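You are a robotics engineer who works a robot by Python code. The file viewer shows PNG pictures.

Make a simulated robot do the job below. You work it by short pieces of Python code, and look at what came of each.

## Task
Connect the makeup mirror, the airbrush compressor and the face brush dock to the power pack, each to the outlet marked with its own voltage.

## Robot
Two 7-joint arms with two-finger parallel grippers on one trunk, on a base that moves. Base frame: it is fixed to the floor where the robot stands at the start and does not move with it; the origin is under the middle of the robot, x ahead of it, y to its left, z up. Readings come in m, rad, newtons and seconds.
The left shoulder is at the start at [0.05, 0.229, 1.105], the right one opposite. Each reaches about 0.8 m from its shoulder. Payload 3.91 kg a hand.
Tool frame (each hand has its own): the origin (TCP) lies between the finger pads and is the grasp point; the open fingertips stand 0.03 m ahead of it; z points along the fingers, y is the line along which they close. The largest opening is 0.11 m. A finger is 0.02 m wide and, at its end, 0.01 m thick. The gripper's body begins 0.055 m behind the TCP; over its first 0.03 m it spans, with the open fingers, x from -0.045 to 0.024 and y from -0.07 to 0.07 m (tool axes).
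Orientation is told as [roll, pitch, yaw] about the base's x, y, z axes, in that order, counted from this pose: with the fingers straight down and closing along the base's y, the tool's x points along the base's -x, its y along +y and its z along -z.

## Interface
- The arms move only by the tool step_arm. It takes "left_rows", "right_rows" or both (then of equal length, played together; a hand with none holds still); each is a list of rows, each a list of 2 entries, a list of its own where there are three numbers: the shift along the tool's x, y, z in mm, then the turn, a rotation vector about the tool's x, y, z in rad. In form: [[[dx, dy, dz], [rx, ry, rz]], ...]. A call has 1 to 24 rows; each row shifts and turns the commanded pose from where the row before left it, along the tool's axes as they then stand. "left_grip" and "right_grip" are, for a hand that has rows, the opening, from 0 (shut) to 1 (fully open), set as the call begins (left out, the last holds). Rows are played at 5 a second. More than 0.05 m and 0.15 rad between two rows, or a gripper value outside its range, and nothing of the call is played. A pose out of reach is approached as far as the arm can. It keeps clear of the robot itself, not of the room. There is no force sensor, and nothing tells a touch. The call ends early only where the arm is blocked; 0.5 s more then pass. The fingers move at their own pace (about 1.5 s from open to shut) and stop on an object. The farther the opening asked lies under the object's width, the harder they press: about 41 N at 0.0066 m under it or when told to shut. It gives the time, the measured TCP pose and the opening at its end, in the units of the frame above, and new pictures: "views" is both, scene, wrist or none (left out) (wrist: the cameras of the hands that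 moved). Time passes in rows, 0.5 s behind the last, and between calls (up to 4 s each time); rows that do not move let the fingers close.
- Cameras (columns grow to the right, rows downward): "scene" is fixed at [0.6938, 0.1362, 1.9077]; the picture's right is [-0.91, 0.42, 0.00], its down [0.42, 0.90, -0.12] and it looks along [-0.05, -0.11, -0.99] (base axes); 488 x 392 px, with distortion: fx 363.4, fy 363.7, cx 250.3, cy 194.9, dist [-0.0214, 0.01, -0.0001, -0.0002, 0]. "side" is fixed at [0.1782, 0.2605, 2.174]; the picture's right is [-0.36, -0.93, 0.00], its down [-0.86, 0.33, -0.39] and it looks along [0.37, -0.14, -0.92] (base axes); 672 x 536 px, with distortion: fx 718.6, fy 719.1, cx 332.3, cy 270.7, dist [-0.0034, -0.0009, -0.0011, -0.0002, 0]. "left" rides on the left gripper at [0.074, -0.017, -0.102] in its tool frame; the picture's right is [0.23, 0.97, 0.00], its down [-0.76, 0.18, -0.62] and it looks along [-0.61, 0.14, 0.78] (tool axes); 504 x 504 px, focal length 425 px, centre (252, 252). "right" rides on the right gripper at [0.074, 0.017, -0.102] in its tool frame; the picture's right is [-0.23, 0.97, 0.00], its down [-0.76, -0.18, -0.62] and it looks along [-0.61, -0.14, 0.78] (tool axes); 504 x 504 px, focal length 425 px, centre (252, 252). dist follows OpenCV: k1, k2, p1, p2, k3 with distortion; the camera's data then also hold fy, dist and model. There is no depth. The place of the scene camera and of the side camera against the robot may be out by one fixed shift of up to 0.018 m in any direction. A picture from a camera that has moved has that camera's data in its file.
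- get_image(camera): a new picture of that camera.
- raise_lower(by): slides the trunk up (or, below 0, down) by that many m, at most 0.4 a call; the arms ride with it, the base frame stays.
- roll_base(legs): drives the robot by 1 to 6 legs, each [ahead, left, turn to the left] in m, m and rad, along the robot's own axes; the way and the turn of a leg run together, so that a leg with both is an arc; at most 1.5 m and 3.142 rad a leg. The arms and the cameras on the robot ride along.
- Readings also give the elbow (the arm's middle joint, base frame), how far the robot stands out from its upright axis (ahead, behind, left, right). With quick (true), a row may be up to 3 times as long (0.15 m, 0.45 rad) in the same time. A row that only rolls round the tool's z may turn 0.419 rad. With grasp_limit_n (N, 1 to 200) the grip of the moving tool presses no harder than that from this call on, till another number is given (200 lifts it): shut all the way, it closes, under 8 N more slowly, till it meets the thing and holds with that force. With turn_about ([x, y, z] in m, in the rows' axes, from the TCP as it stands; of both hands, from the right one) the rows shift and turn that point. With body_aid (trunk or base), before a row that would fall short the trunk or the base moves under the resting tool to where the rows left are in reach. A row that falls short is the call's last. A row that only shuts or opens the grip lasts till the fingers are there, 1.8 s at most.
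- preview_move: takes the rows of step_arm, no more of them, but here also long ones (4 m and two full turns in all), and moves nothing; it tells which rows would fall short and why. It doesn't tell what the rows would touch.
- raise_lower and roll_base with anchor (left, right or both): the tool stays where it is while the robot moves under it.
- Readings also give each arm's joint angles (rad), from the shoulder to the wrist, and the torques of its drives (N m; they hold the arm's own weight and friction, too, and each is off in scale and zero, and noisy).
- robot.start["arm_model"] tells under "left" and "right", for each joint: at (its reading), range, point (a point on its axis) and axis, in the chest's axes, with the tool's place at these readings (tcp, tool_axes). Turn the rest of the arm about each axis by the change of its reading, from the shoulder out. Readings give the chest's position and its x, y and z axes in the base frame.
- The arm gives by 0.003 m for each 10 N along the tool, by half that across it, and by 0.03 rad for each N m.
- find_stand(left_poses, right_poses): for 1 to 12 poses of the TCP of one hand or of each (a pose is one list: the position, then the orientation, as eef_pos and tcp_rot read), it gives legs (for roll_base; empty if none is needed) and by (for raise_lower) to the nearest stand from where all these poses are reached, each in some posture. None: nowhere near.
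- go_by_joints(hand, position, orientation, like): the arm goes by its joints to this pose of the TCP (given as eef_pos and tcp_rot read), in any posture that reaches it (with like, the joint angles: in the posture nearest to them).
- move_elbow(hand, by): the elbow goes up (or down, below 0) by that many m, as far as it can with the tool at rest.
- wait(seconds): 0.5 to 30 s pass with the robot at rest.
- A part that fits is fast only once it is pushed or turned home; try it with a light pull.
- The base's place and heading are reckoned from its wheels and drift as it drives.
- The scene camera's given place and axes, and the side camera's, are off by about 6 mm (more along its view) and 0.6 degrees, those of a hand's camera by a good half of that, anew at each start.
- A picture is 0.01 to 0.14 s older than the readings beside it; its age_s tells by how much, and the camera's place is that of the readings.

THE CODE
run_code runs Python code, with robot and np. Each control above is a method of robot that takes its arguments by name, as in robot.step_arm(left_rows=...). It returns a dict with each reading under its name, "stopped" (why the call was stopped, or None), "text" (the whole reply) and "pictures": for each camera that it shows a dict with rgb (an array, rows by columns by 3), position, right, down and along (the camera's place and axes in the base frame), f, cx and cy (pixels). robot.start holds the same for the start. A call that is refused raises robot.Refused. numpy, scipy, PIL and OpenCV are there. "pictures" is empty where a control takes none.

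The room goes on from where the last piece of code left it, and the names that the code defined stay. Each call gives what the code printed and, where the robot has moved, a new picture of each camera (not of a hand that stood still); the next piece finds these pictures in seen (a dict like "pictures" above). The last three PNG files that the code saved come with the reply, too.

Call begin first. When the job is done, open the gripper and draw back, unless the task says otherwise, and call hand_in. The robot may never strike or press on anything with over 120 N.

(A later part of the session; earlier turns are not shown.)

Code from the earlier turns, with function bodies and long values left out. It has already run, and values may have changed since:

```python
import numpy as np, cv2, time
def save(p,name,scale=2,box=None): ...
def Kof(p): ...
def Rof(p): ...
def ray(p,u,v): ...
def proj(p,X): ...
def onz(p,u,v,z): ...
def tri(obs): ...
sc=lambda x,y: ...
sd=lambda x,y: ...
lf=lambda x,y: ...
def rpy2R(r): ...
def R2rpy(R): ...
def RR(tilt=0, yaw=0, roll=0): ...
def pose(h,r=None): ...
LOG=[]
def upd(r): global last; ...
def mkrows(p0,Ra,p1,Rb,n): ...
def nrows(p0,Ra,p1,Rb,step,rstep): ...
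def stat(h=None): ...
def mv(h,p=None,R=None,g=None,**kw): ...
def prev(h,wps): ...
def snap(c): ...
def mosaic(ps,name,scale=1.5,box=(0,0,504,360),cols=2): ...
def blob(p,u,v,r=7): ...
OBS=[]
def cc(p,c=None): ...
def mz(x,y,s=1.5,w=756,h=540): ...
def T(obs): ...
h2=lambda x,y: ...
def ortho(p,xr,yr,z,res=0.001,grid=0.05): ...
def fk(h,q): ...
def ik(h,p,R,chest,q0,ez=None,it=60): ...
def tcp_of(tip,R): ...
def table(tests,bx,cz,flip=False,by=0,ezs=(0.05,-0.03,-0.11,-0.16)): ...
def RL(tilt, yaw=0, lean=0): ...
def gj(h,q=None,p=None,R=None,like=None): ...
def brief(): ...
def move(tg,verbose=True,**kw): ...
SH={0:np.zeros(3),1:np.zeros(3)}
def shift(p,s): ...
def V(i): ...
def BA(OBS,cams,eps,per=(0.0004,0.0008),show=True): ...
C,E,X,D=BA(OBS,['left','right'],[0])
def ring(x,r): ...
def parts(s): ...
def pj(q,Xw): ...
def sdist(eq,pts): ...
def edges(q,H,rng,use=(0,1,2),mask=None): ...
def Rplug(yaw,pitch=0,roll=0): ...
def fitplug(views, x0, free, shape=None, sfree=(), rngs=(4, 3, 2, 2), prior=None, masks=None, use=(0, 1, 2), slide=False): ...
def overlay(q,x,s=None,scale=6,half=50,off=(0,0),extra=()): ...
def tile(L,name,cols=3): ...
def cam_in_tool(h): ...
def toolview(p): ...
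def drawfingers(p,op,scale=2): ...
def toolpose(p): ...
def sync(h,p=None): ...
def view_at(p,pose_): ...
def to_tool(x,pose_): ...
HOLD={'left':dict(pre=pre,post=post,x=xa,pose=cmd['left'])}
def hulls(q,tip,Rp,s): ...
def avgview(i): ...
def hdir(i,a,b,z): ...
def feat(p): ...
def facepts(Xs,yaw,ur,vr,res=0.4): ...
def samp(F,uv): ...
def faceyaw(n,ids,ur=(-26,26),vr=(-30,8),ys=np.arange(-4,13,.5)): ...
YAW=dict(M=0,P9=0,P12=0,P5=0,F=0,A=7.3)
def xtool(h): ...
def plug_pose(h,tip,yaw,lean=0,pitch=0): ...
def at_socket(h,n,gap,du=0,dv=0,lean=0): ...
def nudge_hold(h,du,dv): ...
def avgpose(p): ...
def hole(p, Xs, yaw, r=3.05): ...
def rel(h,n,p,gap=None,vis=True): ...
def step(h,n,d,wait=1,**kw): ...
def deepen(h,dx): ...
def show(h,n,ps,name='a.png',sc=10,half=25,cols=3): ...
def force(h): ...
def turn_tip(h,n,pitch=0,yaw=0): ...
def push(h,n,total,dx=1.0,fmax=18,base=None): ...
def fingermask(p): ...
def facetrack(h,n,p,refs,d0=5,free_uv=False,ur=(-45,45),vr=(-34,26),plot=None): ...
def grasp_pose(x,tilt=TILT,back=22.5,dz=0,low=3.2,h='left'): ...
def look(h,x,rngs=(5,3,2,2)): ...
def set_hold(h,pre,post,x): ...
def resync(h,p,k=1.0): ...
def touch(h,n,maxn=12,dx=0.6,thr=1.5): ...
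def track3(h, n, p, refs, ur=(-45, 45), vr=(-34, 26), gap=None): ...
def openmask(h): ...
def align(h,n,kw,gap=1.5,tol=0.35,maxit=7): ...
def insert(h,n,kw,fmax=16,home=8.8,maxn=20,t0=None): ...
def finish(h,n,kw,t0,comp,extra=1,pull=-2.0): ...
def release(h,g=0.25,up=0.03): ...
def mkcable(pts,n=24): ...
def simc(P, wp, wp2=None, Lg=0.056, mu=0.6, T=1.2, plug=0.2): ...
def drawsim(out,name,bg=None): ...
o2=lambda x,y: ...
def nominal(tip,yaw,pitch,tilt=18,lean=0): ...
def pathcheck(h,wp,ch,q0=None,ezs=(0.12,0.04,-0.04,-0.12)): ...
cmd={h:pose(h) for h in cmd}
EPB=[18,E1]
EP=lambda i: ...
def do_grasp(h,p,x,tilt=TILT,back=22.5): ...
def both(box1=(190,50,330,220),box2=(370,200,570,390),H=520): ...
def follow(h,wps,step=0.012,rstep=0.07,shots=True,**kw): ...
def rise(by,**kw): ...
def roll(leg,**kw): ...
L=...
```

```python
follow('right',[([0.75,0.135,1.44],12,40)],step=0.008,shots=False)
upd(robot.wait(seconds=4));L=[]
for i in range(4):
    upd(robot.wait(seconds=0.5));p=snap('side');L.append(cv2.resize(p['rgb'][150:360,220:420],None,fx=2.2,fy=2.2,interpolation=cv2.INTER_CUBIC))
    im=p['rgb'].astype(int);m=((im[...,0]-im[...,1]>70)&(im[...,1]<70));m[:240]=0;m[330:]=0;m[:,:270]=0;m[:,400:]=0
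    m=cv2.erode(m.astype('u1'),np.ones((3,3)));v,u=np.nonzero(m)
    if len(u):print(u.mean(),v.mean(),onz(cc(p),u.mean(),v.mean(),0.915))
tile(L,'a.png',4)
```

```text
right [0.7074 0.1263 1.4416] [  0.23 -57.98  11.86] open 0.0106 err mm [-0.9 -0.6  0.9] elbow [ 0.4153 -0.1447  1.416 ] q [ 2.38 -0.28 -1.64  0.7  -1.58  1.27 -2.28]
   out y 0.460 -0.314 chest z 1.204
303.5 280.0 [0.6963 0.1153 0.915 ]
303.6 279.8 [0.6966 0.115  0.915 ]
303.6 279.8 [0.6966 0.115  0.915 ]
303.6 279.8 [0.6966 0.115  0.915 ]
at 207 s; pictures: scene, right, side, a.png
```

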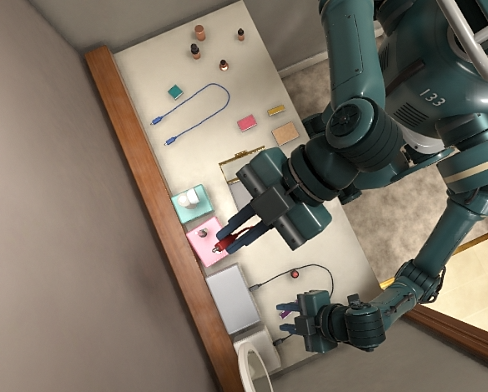

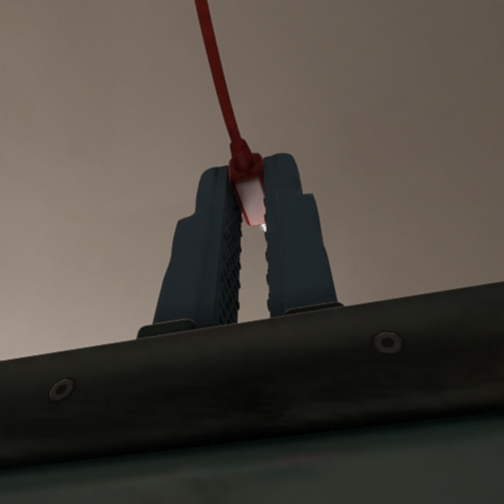

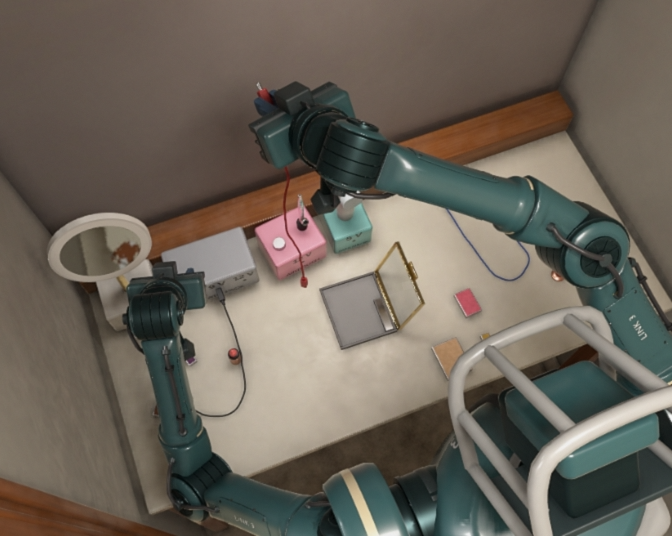

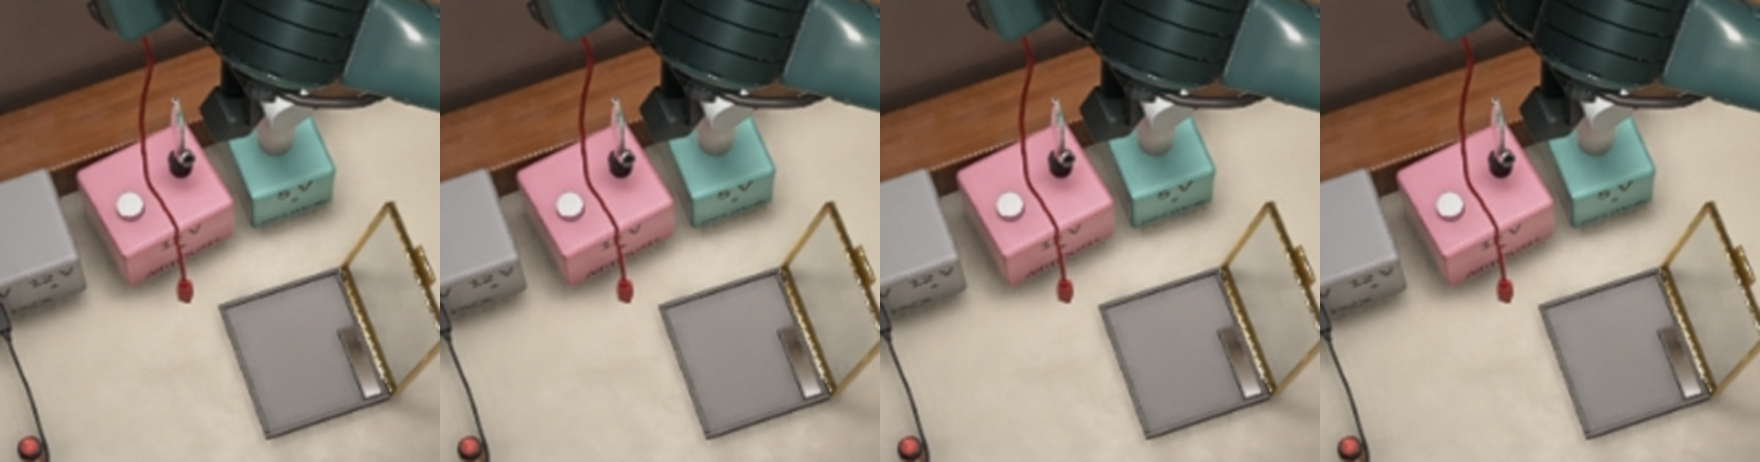

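```python
BX=dict(box1=(170,150,370,330),box2=(200,200,420,440),H=450)
follow('right',[([0.755,0.14,1.37],12,40)],step=0.008,shots=False)
L=follow('right',[([0.735,0.14,1.343],12,40),([0.68,0.135,1.315],12,38),([0.63,0.13,1.275],12,33)],step=0.006,**BX)
tile(L,'a.png',1)
```

```text
right [0.7135 0.1318 1.3703] [  0.17 -58.1   11.97] open 0.0106 err mm [ 0.2 -0.1 -0.4] elbow [ 0.4351 -0.1692  1.4055] q [ 2.32 -0.19 -1.71  0.99 -1.66  1.19 -2.06]
   out y 0.460 -0.314 chest z 1.204
right [0.693  0.1316 1.3435] [  0.17 -58.1   11.86] open 0.0106 err mm [-0.3 -0.3 -0.2] elbow [ 0.4332 -0.184   1.4122] q [ 2.34 -0.15 -1.76  1.17 -1.68  1.17 -1.91]
   out y 0.460 -0.314 chest z 1.204
right [0.6387 0.1254 1.3185] [ -0.23 -56.15  11.97] open 0.0106 err mm [ 0.3 -1.5  1.3] elbow [ 0.4236 -0.2012  1.4275] q [ 2.4  -0.1  -1.74  1.42 -1.68  1.23 -1.73]
   out y 0.460 -0.314 chest z 1.204
right [0.5894 0.1218 1.2814] [  0.06 -50.94  11.8 ] open 0.0106 err mm [ 0.7 -0.1  0.5] elbow [ 0.4205 -0.2077  1.4336] q [ 2.41 -0.07 -1.7   1.59 -1.62  1.28 -1.6 ]
   out y 0.460 -0.314 chest z 1.204
at 217 s; pictures: scene, right, side, a.png
```

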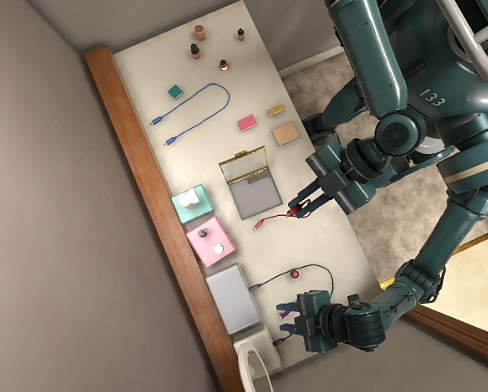

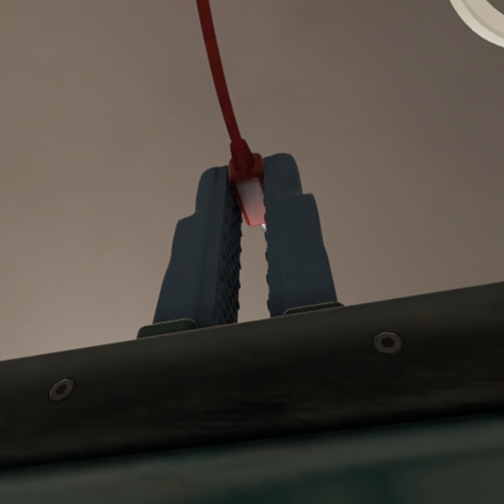

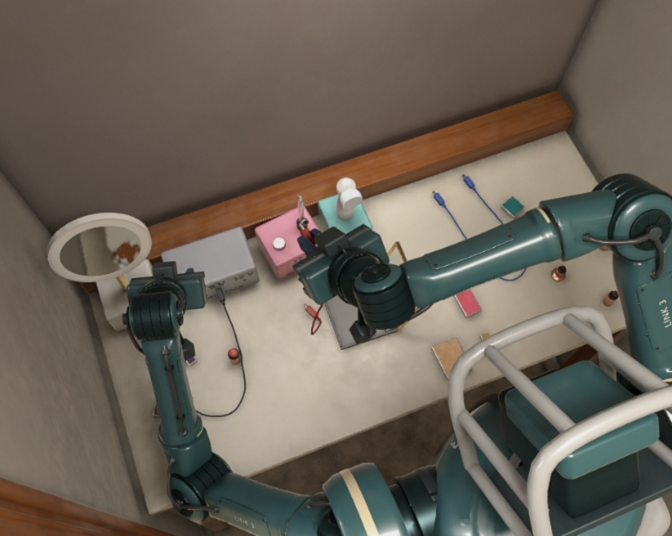

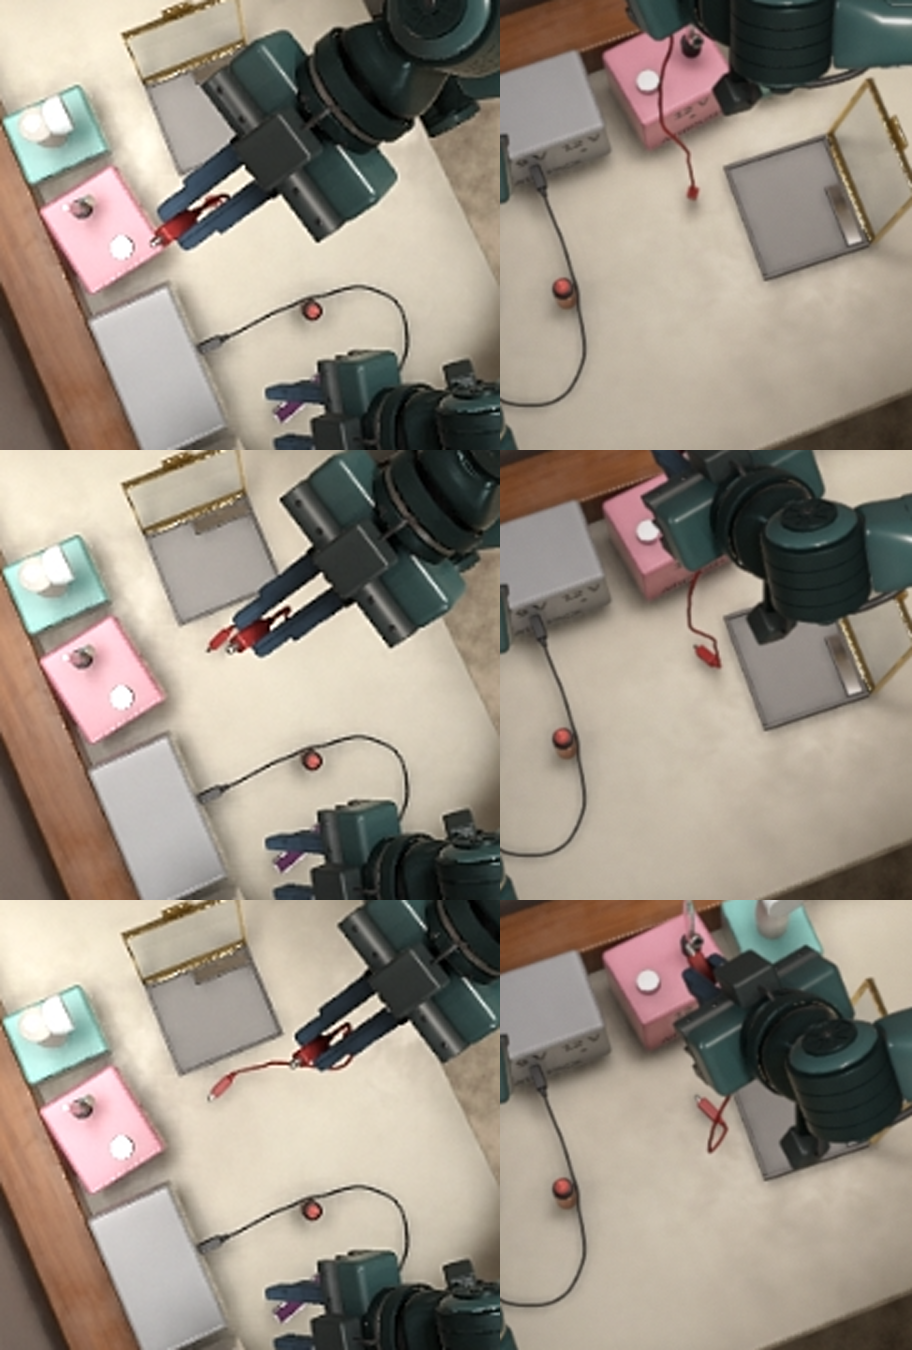

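```python
mv('left',[0.69,0.385,1.09],RR(38,0),step=0.015)
L=follow('right',[([0.59,0.135,1.20],12,22),([0.575,0.15,1.12],10,12),([0.585,0.175,1.04],8,5)],step=0.008,**BX)
tile(L,'a.png',1)
```

```text
left [0.6908 0.3858 1.0892] [ -0.06 -38.16   0.17] open 0.0329 err mm [ 0.8  0.8 -0.8] elbow [0.3616 0.4151 1.029 ] q [ 0.61  0.73  0.04  1.83  0.74 -1.74  0.15]
   out y 0.484 -0.314 chest z 1.206
right [0.5497 0.1269 1.2135] [  0.11 -40.28  11.69] open 0.0106 err mm [-0.9 -0.4 -0.3] elbow [ 0.4382 -0.1942  1.416 ] q [ 2.33 -0.12 -1.69  1.66 -1.54  1.3  -1.52]
   out y 0.484 -0.314 chest z 1.206
right [0.5379 0.1427 1.1401] [ -0.11 -30.08  10.08] open 0.0106 err mm [-0.4 -1.5 -0.5] elbow [ 0.4556 -0.1644  1.3807] q [ 2.21 -0.22 -1.75  1.6  -1.48  1.27 -1.49]
   out y 0.484 -0.314 chest z 1.206
right [0.5508 0.1715 1.0656] [ -0.29 -23.09   8.25] open 0.0106 err mm [-0.1  0.6  0.6] elbow [ 0.4711 -0.1281  1.3288] q [ 2.03 -0.34 -1.85  1.42 -1.47  1.23 -1.53]
   out y 0.484 -0.314 chest z 1.206
at 226 s; pictures: scene, right, left, side, a.png
```

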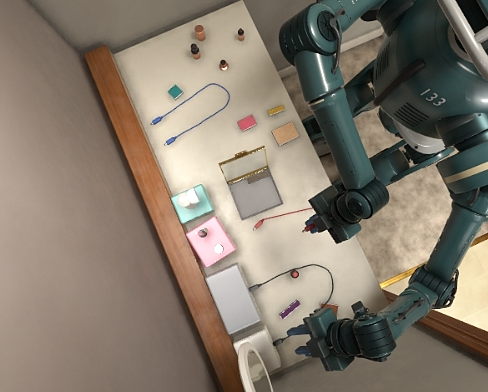

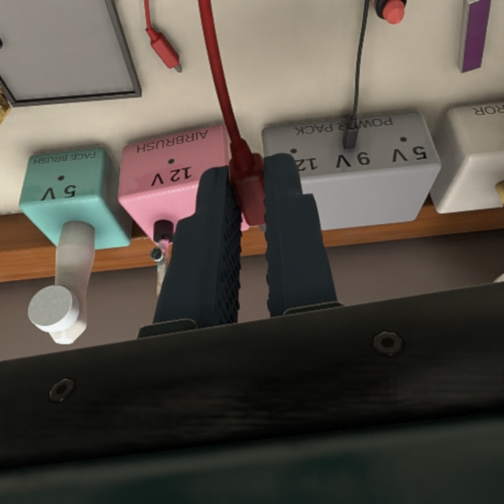

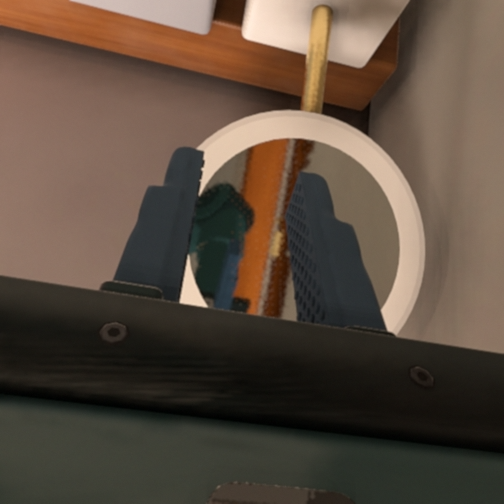

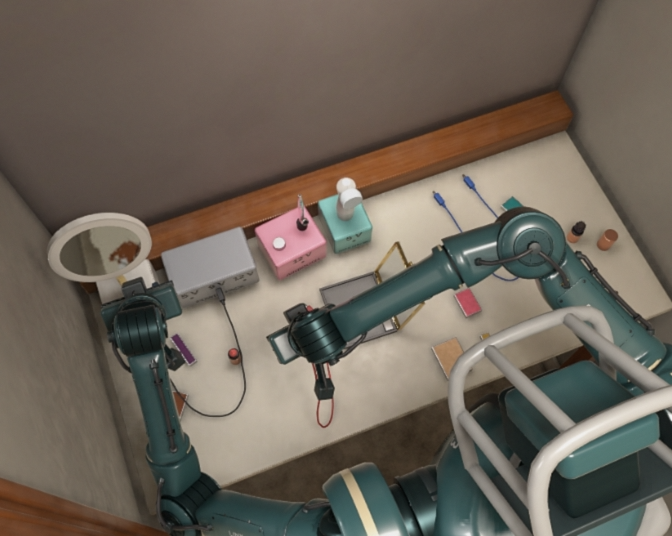

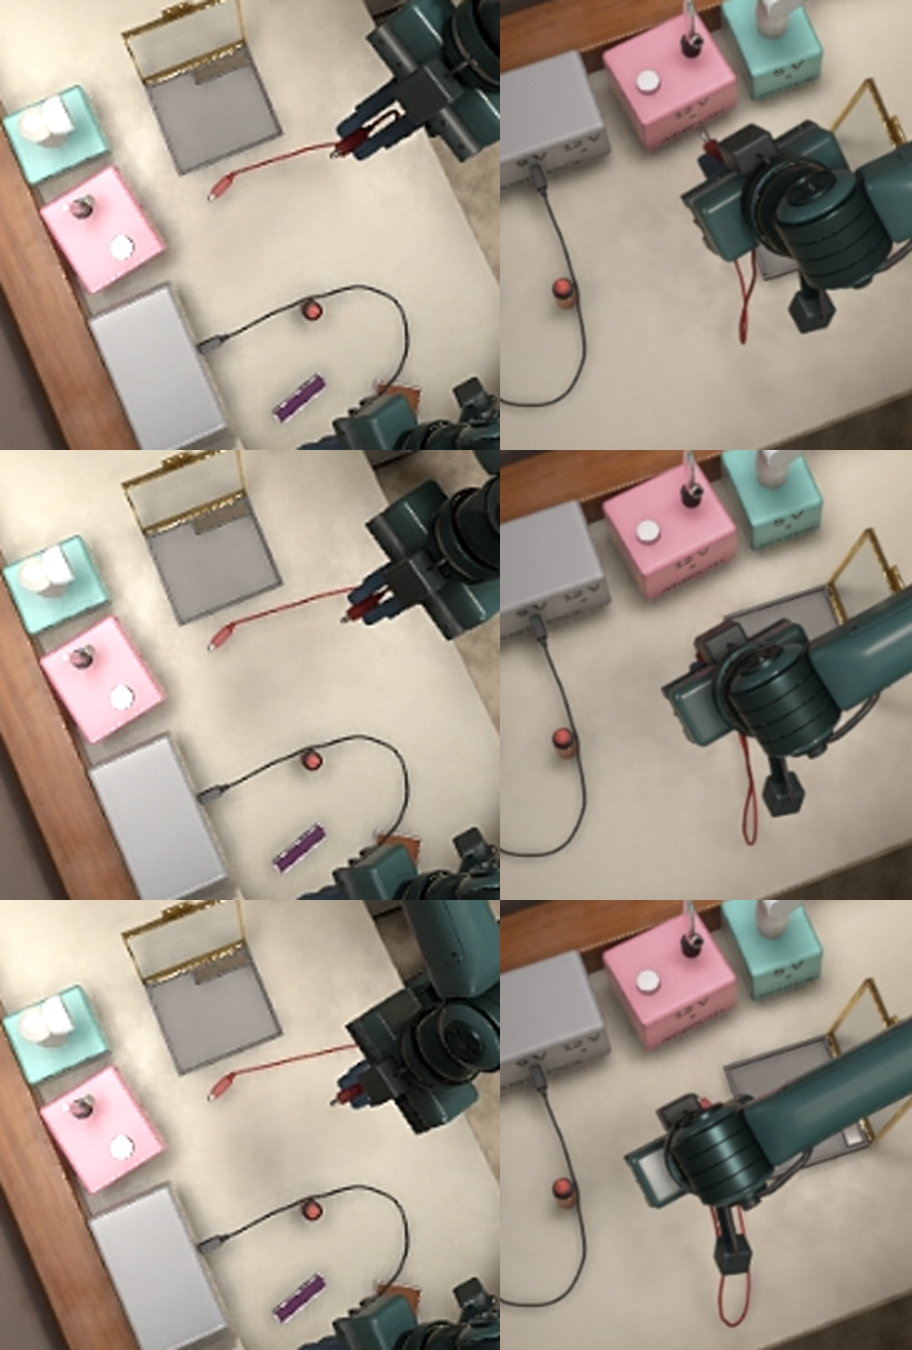

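```python
follow('right',[([0.62,0.19,1.01],6,0)],step=0.008,shots=False)
rise(-0.09)
L=follow('right',[([0.665,0.195,0.87],5,0),([0.70,0.195,0.825],5,0)],step=0.008,**BX)
tile(L,'a.png',1)
```

```text
right [0.5872 0.1865 1.038 ] [  0.06 -18.28   5.96] open 0.0106 err mm [-0.9 -0.8  0.2] elbow [ 0.4808 -0.1085  1.2868] q [ 1.88 -0.41 -1.87  1.16 -1.46  1.26 -1.69]
   out y 0.484 -0.315 chest z 1.206
None [0.1629, -0.0204, 1.1144] [-0.335, 0.168]
right [0.618  0.1895 0.9134] [  0.06 -17.82   5.04] open 0.0106 err mm [-15.   -3.4  15.6] elbow [ 0.4887 -0.1074  1.0948] q [ 1.51 -0.41 -1.56  1.   -1.94  1.49 -1.82]
!! off target right [-15.   -3.4  15.6] 0.26
['right hand out of reach, approached as far as the arm can: row 7 (row 7: joint 2 at its end (1 is at the shoulder); short by 0.007 m and 0.0 rad)']
   out y 0.488 -0.314 chest z 1.111
right [0.6225 0.1883 0.9075] [  0.06 -17.82   5.04] open 0.0106 err mm [-45.5  -4.6  54.7] elbow [ 0.4878 -0.1082  1.0892] q [ 1.48 -0.41 -1.54  0.98 -1.99  1.5  -1.84]
!! off target right [-45.5  -4.6  54.7] 0.26
['right hand out of reach, approached as far as the arm can: row 2 (row 2: joint 2 at its end (1 is at the shoulder); short by 0.007 m and 0.0 rad)']
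   out y 0.488 -0.314 chest z 1.113
at 232 s; pictures: scene, right, left, side, a.png
```

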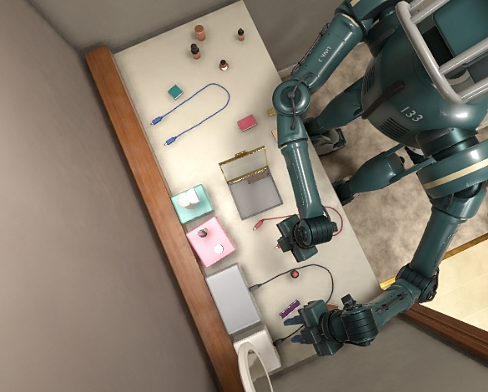

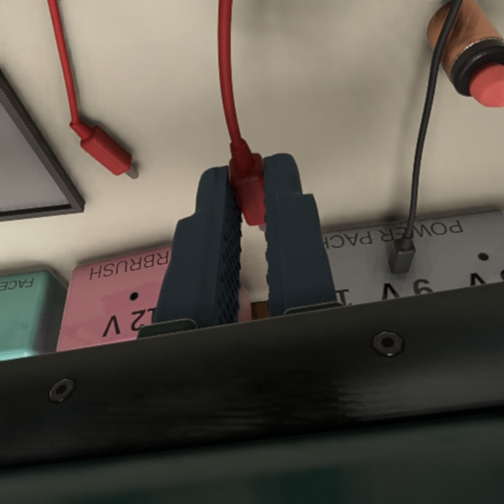

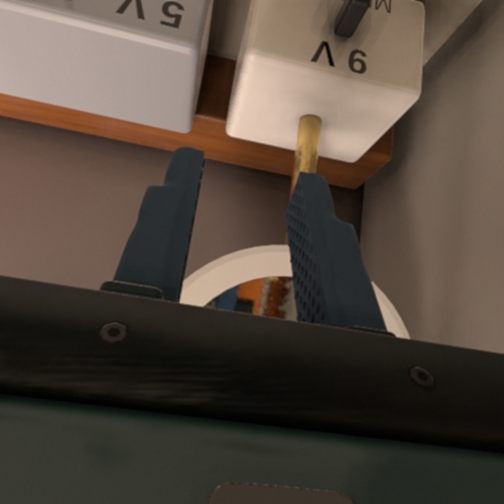

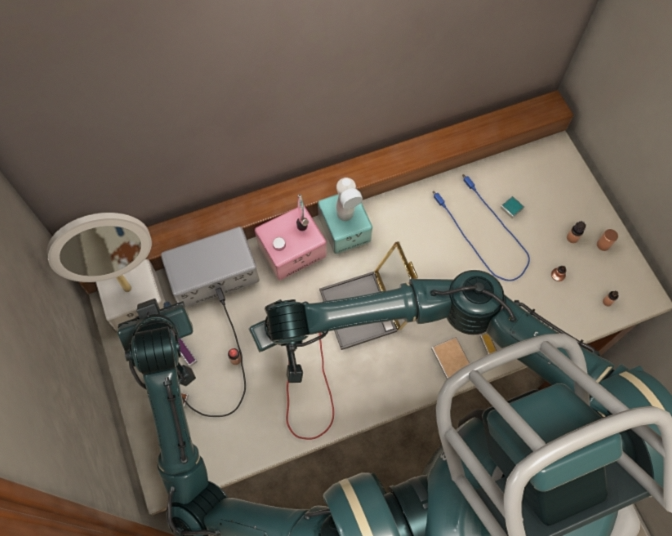

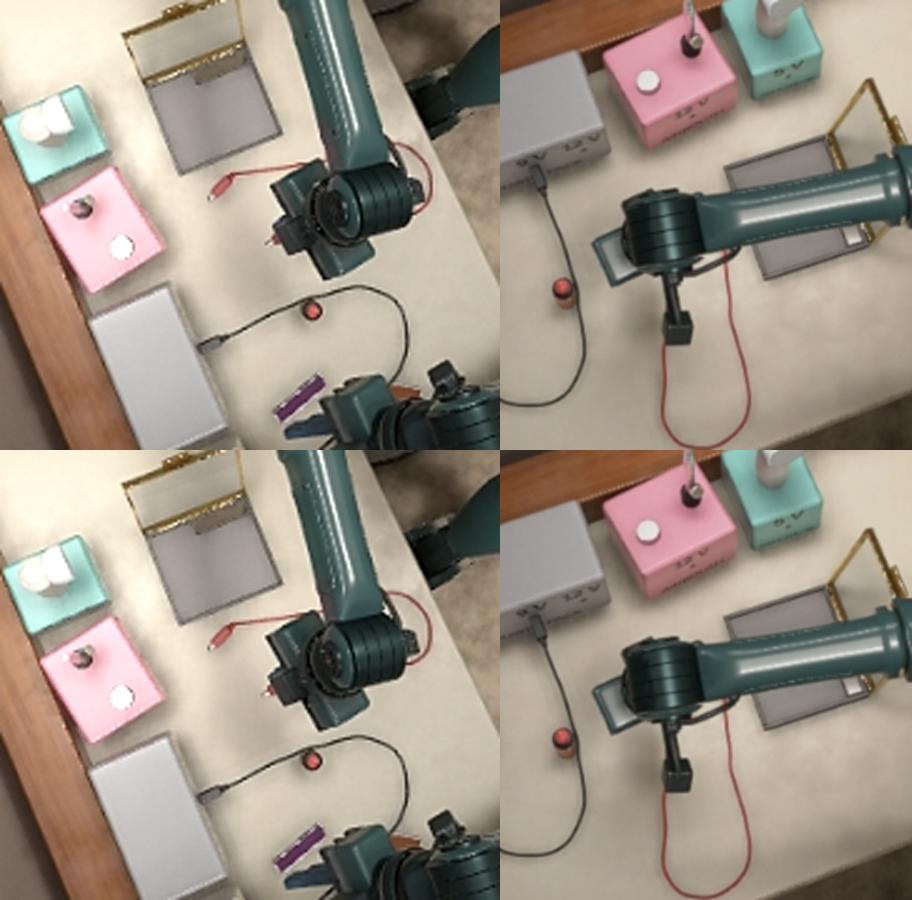

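```python
cmd['right']=pose('right')
_mv2=move
def move(tg,**kw):
    r=_mv2(tg,**kw)
    if 'out of reach' in r['text']:
        for h in tg: cmd[h]=pose(h)
        raise RuntimeError('fell short')
    return r
for yaw,tip in[(25,[0.70,0.198,0.807]),(30,[0.70,0.20,0.807]),(25,[0.68,0.195,0.807])]:
    prev('right',[plug_pose('right',[0.66,0.195,0.87],yaw),plug_pose('right',tip,yaw)])
```

```text
right hand would fall short: row 2 (row 2: joint 2 at its end (1 is at the shoulder); short by 0.005 m and 0.0 rad; the last pose is in reach with the trunk moved by -0.05 m; with body_aid the robot looks for a place from which the rows are in reach)
every row is in reach
every row is in reach
at 232 s; pictures: scene, side
```

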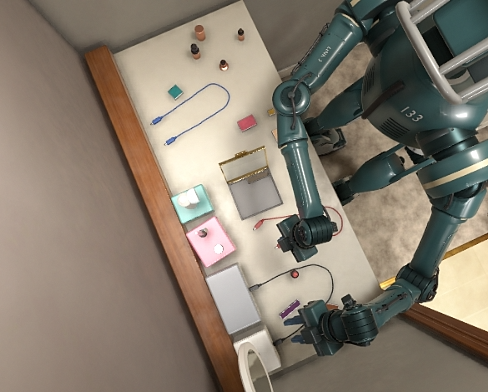

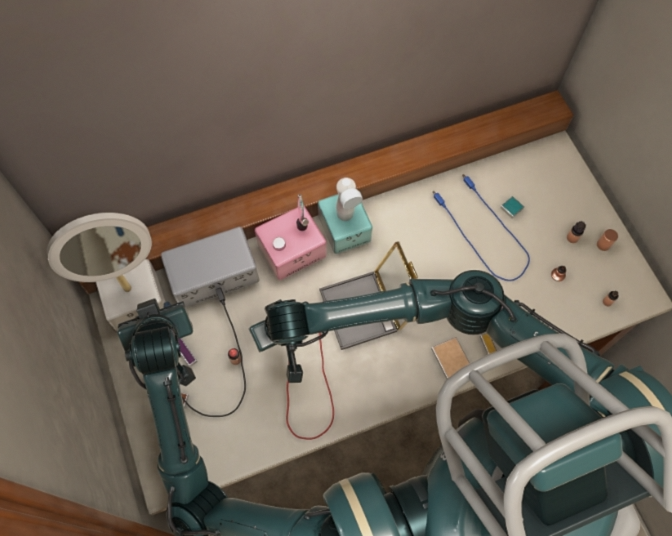

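```python
follow('right',[([0.665,0.195,0.86],25,0),([0.685,0.195,0.815],25,0)],step=0.008,shots=False)
p=snap('right');resync('right',p,0.7)
mv('right',*plug_pose('right',[0.685,0.195,0.8065],25),step=0.003)
a=release('right',g=0.25,up=0.05)
mv('right',[0.62,0.10,0.95],RR(20,15),step=0.015,g=1);b=snap('right')
mosaic([a,b],'a.png',1.9,(0,0,504,340))
```

```text
right [0.6371 0.1822 0.8884] [ -0.17 -17.93  24.64] open 0.0106 err mm [1.4 0.1 0.6] elbow [ 0.4972 -0.1294  1.0765] q [ 1.44 -0.33 -1.56  1.02 -1.96  1.37 -2.2 ]
   out y 0.488 -0.314 chest z 1.113
right [0.6565 0.1813 0.8436] [ -0.06 -17.93  24.52] open 0.0106 err mm [ 0.8 -0.8  0.8] elbow [ 0.491  -0.1186  1.0559] q [ 1.37 -0.37 -1.61  0.86 -1.98  1.26 -2.28]
   out y 0.488 -0.314 chest z 1.113
right [0.6563 0.1823 0.8355] [  0.   -17.82  25.04] open 0.0106 err mm [0.6 0.2 1.2] elbow [ 0.4849 -0.1177  1.0531] q [ 1.35 -0.37 -1.62  0.85 -1.98  1.25 -2.29]
   out y 0.488 -0.314 chest z 1.113
right [0.6408 0.1755 0.8814] [  0.17 -18.28  24.98] open 0.0278 err mm [-0.8 -0.  -0.5] elbow [ 0.5018 -0.1375  1.0727] q [ 1.44 -0.3  -1.58  1.03 -1.95  1.34 -2.2 ]
   out y 0.488 -0.314 chest z 1.113
right [0.6199 0.1001 0.9501] [  0.06 -20.23  15.24] open 0.1097 err mm [-0.1  0.1  0.1] elbow [ 0.5197 -0.2154  1.1077] q [ 1.53 -0.04 -1.49  1.48 -1.96  1.54 -1.89]
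   out y 0.488 -0.314 chest z 1.117
at 241 s; pictures: scene, right, side, a.png
```

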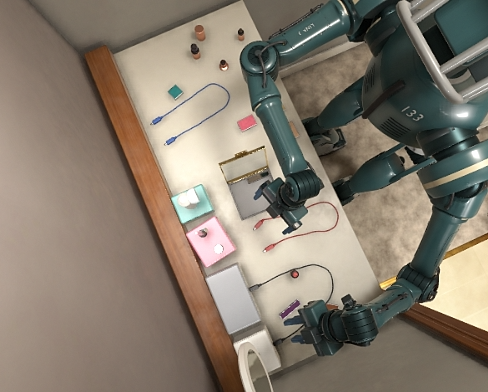

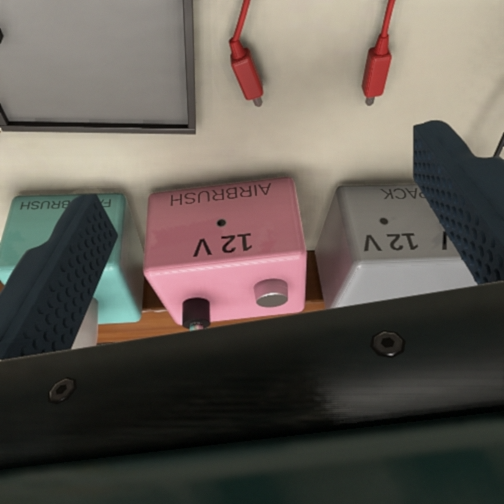

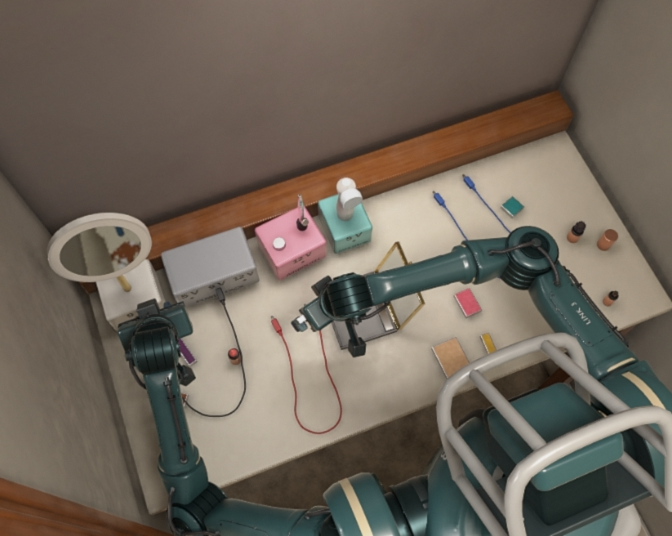

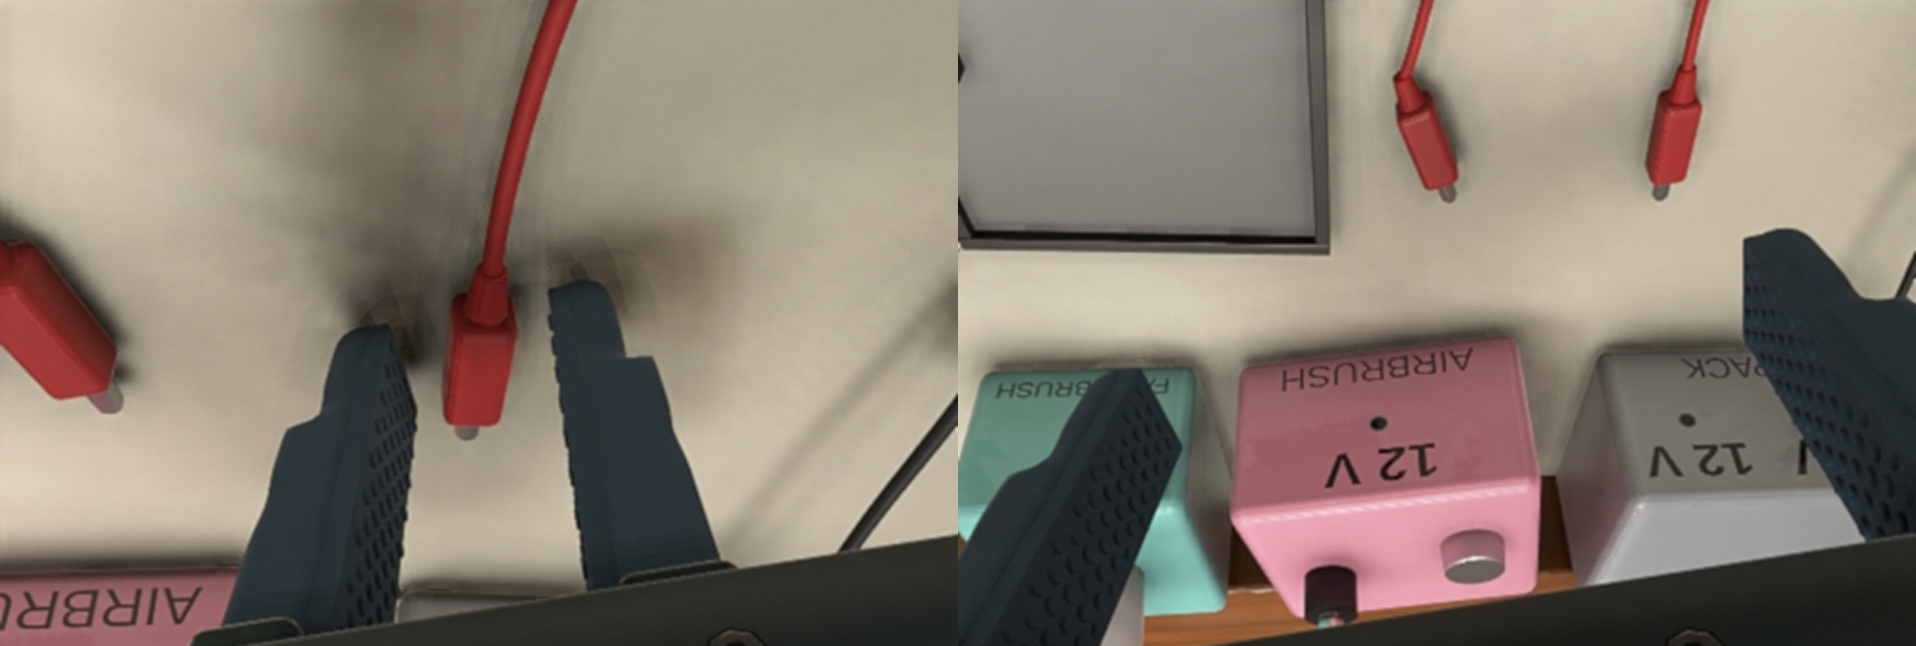

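```python
idR=b['id']
mv('right',[0.62,0.03,1.04],RR(20,10),step=0.02);rb=snap('right')
mv('right',[0.66,-0.22,1.06],RR(20,0),step=0.025)
mv('left',[0.69,0.28,1.0],RR(30,0),step=0.02,g=1)
ims=[]
for pp,R in [([0.67,0.20,0.93],RR(22,10)),([0.675,0.16,0.92],RR(22,-25)),([0.67,0.085,0.92],RR(22,5)),([0.675,0.05,0.95],RR(22,-22))]:
    mv('left',pp,R,step=0.015);mv('left',verbose=False);ims.append(snap('left'))
print([p['id'] for p in ims]);mosaic(ims,'a.png')
```

```text
right [0.6206 0.0301 1.0396] [  0.   -20.34  10.26] open 0.1097 err mm [ 0.6  0.1 -0.4] elbow [ 0.5219 -0.2718  1.15  ] q [ 1.67  0.14 -1.36  1.63 -1.8   1.7  -1.86]
   out y 0.488 -0.326 chest z 1.117
right [ 0.6621 -0.2187  1.0595] [ -0.06 -19.88   0.34] open 0.1097 err mm [ 2.1  1.3 -0.5] elbow [ 0.4455 -0.4582  1.1366] q [ 1.63  0.79 -1.25  1.83 -1.74  1.73 -2.15]
   out y 0.488 -0.524 chest z 1.117
left [0.6902 0.2796 1.0015] [  0.   -29.79  -0.06] open 0.11 err mm [ 0.2 -0.4  1.5] elbow [0.4012 0.4129 0.9765] q [ 0.87  0.75 -0.41  1.88  0.85 -1.84  0.53]
   out y 0.489 -0.524 chest z 1.114
left [0.6694 0.1995 0.9292] [ -0.06 -21.89   9.97] open 0.11 err mm [-0.6 -0.5 -0.8] elbow [0.4223 0.3971 0.9808] q [ 0.95  0.7  -0.8   1.9   0.86 -1.82  0.99]
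   out y 0.472 -0.524 chest z 1.115
left [0.6758 0.1594 0.9202] [  0.17 -21.6  -25.21] open 0.11 err mm [ 0.8 -0.6  0.2] elbow [0.4233 0.3958 0.9843] q [ 0.96  0.7  -0.83  1.85  1.02 -1.64  0.42]
   out y 0.471 -0.524 chest z 1.115
left [0.6704 0.0857 0.9196] [  0.17 -21.72   4.87] open 0.11 err mm [ 0.4  0.7 -0.4] elbow [0.4693 0.318  0.9779] q [ 1.04  0.42 -0.96  1.81  0.77 -1.86  1.1 ]
   out y 0.390 -0.524 chest z 1.115
left [0.6751 0.0488 0.951 ] [  0.   -21.54 -22.17] open 0.11 err mm [ 0.1 -1.2  1. ] elbow [0.4815 0.3137 0.9964] q [ 1.12  0.4  -0.95  1.76  0.94 -1.76  0.67]
   out y 0.384 -0.524 chest z 1.115
[199, 200, 201, 202]
at 255 s; pictures: scene, right, left, side, a.png
```

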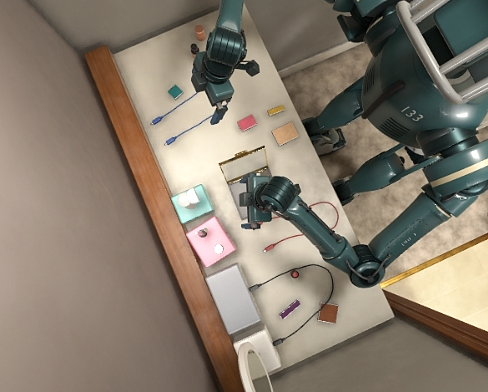

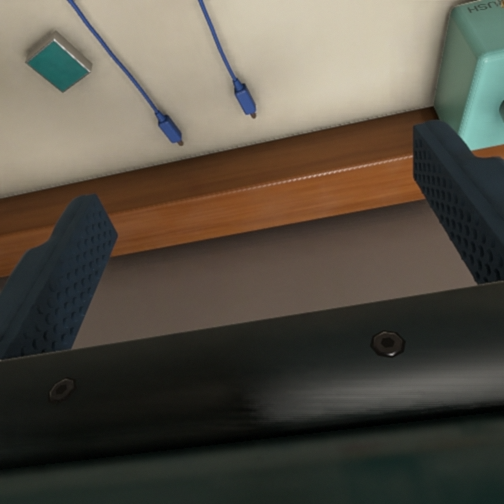

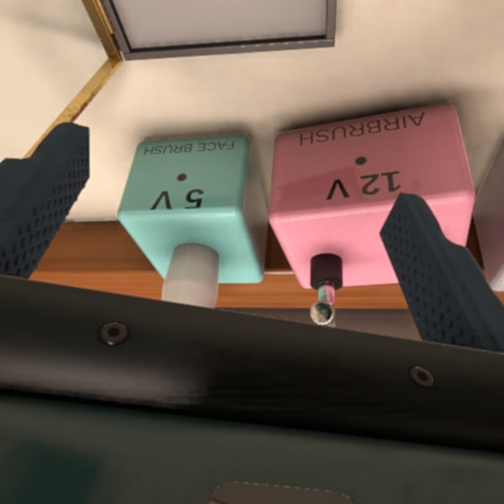

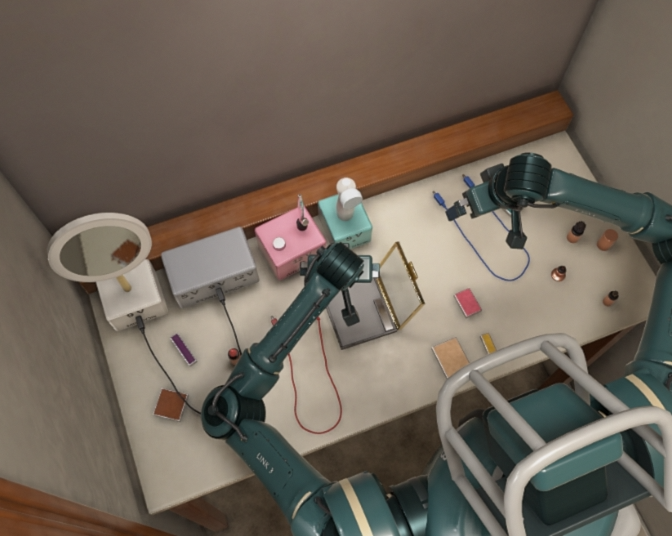

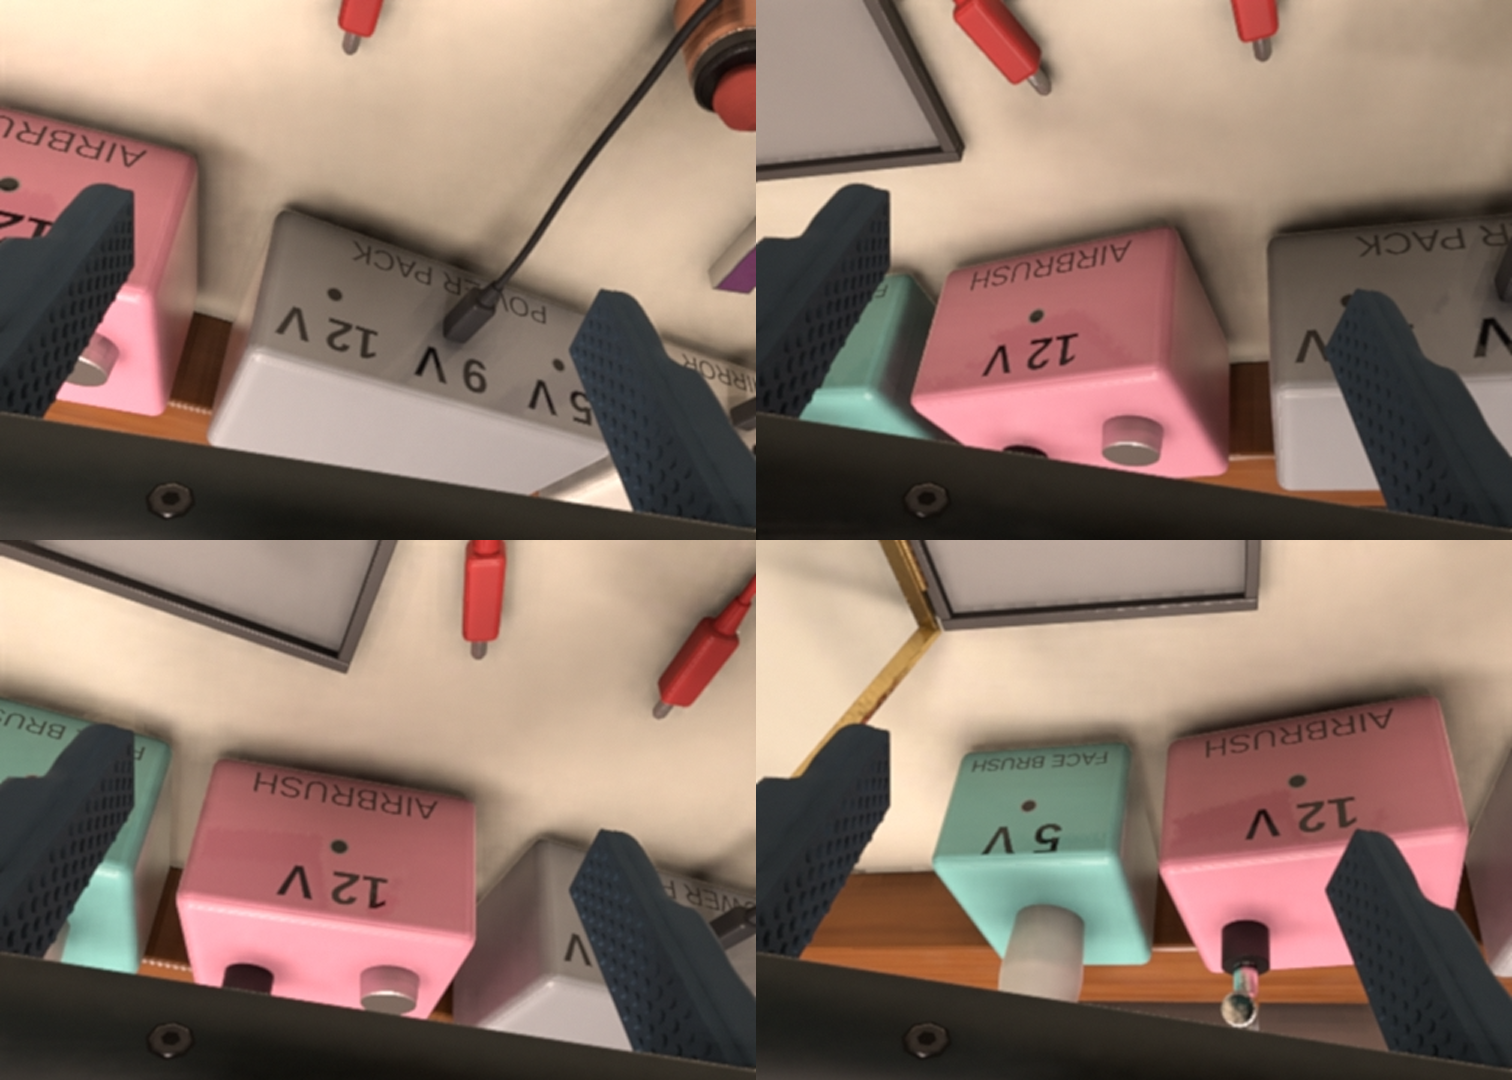

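```python
XOLD={k:v.copy() for k,v in X.items()};XREF={0:XOLD,1:XOLD};print(EPB,EP(199))
G4={199:dict(P12=(335,294),P5=(558,365)),200:dict(A=(1036,316)),201:dict(A=(339,846)),202:dict(F=(1028,805),A=(1297,781))}
NEW=[]
for i,d in G4.items():
    for n,xy in d.items():
        U,Vv,a=blob(LOG[i],*mz(*xy),9);NEW.append((i,n,U,Vv))
for i,d in{idR:dict(A=(221,222.5),P12=(383.5,221))}.items():
    for n,uv in d.items(): NEW.append((i,n,*blob(LOG[i],*uv,7)[:2]))
for i,n,u,v in NEW:
    P_=onz(avgview(i),u,v,XOLD[n][2]);print(i,n,P_,((P_-XOLD[n])*1000).round(1))
OBS+=NEW
```

```text
[18, 142, 171] 3
199 P12 [0.7683 0.2145 0.84  ] [ 1.7 -1.3  0. ]
199 P5 [0.7688 0.3237 0.8406] [ 2.7 -1.9  0. ]
200 A [0.7633 0.0924 0.8402] [-0.3 -2.1  0. ]
201 A [0.7635 0.0919 0.8402] [-0.1 -2.6  0. ]
202 F [ 0.7714 -0.0226  0.8403] [ 1.6 -2.6  0. ]
202 A [0.7653 0.0924 0.8402] [ 1.6 -2.   0. ]
197 A [0.7636 0.0928 0.8402] [-0.1 -1.6  0. ]
197 P12 [0.7689 0.2151 0.84  ] [ 2.2 -0.8  0. ]
at 255 s; pictures: none, as the robot has not moved
```

```python
X={n:XOLD[n]+(np.array([2.1,-1.5,0]) if n[0]=='P' else np.array([0.5,-2.2,0]))/1000 for n in XOLD}
XREF[3]={k:v.copy() for k,v in X.items()}
def template(n,refs,ur,vr):
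    T_=[];M_=[]
    for i in refs:
        Xr=XREF[EP(i)][n];W=facepts(Xr,YAW0[n],ur,vr,0.4).reshape(-1,3)
        of=np.array([(u,v) for j,m,u,v in OBS if j==i and m==n][0])-pj(V(i),Xr)[0];uv=pj(V(i),W)+of;T_.append(samp(feat(LOG[i]),uv));M_.append(samp(openmask(LOG[i]['cam']),uv))
    M_=np.array(M_)>.99;return (np.array(T_)*M_).sum(0)/np.maximum(M_.sum(0),1),M_.any(0)
YAW0=dict(YAW);TC={}
from scipy.optimize import minimize
def track3(h,n,p,refs,ur=(-45,45),vr=(-34,26),gap=None,fyaw=False):
    key=(n,tuple(refs),ur,vr)
    if key not in TC:TC[key]=template(n,refs,ur,vr)
    T_,M_=TC[key];Lc=facepts(np.zeros(3),YAW[n],ur,vr,0.4).reshape(-1,3)
    t,R=avgpose(p);q=view_at(p,(t,R));F=feat(p);mk=fingermask(p).astype('f4');tip=t+R@HOLD[h]['t'];Rs=Rplug(YAW[n]);z0=Rs.T@(tip-X[n])*1000
    def ev(z):
        uv=pj(q,tip-Rs@np.array(z[:3])/1000+(Lc@Rplug(z[3]).T if len(z)>3 else Lc));m=(samp(mk,uv)>0.99)&M_;a=samp(F,uv)
        return np.corrcoef(np.clip(a[m],0,.45),np.clip(T_[m],0,.45))[0,1]
    if gap is not None: z0=z0.copy();z0[0]=-gap
    g=[(ev(z0+[0,a,b]),a,b) for a in(-2,-1,0,1,2) for b in np.arange(-5,5.1,1)];_,a,b=max(g);z1=z0+[0,a,b]
    if fyaw:z1=np.r_[z1,0]
    f=(lambda z:z) if gap is None else (lambda z:np.r_[-gap,z[1:]])
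    s=minimize(lambda z:-ev(f(z))+1e-4*(z[0]-z0[0])**2,z1,method='Nelder-Mead',options=dict(initial_simplex=np.vstack([z1,z1+np.eye(len(z1))*0.6]),xatol=.03,fatol=1e-4))
    z=f(s.x);print('   image in %.2f du %.2f dv %.2f ncc %.2f'%(*z[:3],-s.fun),'yaw %.1f'%z[3] if fyaw else '','pose',z0.round(1));return z[:3]
def guess(p,tip,tail):
    q=view_at(p,avgpose(p));t1=onz(q,*tip,0.804);t2=onz(q,*tail,0.804);d=t1-t2;x0=[*(t1*1000),np.degrees(np.arctan2(d[1],d[0])),0,0]
    x,_,e,_=fitplug([q],x0,[0,1,3],rngs=(7,5,3,2));x,_,e,_=fitplug([q],x,[0,1,2,3]);print(x,e);return x
xa_=guess(LOG[idR],(370,101),(386,36));xb_=guess(LOG[idR],(258,102),(235,40))
mv('left',[0.66,0.16,0.93],RR(18,0),g=0.27,step=0.015)
mv('left',*grasp_pose(xa_,dz=0.035),step=0.012);mv('left',verbose=False);p,x=look('left',xa_,(7,5,3,2))
print(fitplug([view_at(p,avgpose(p)),avgview(201),avgview(idR)],x,[0,1,2,3,4,5],slide=True)[0])
tile([overlay(view_at(p,avgpose(p)),x,None,5,60)],'a.png',1)
```

```text
[689.2708 188.4794 805.1276   6.0657   0.       0.    ] 0.08270751805156351
[690.2977 118.668  803.4583  21.6158   0.       0.    ] 0.197888429038926
left [0.6601 0.159  0.9304] [ -0.17 -17.88   0.  ] open 0.0295 err mm [ 0.1 -1.   0.4] elbow [0.4396 0.3877 1.0002] q [ 1.05  0.67 -0.92  1.88  0.99 -1.8   0.93]
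   out y 0.461 -0.524 chest z 1.113
left [0.6576 0.1863 0.8685] [  0.  -17.7   5.9] open 0.0295 err mm [ 0.   0.3 -0. ] elbow [0.4136 0.399  0.9757] q [ 0.92  0.73 -0.94  1.88  0.88 -1.68  0.99]
   out y 0.477 -0.524 chest z 1.113
plug [690.5 188.6 803.3   6. ] res 0.18 hand-cmd [ 0.2 -0.3 -0.2]
[691.1111 188.7231 802.8106   5.8566   0.4936  -0.973 ]
at 259 s; pictures: scene, left, side, a.png
```

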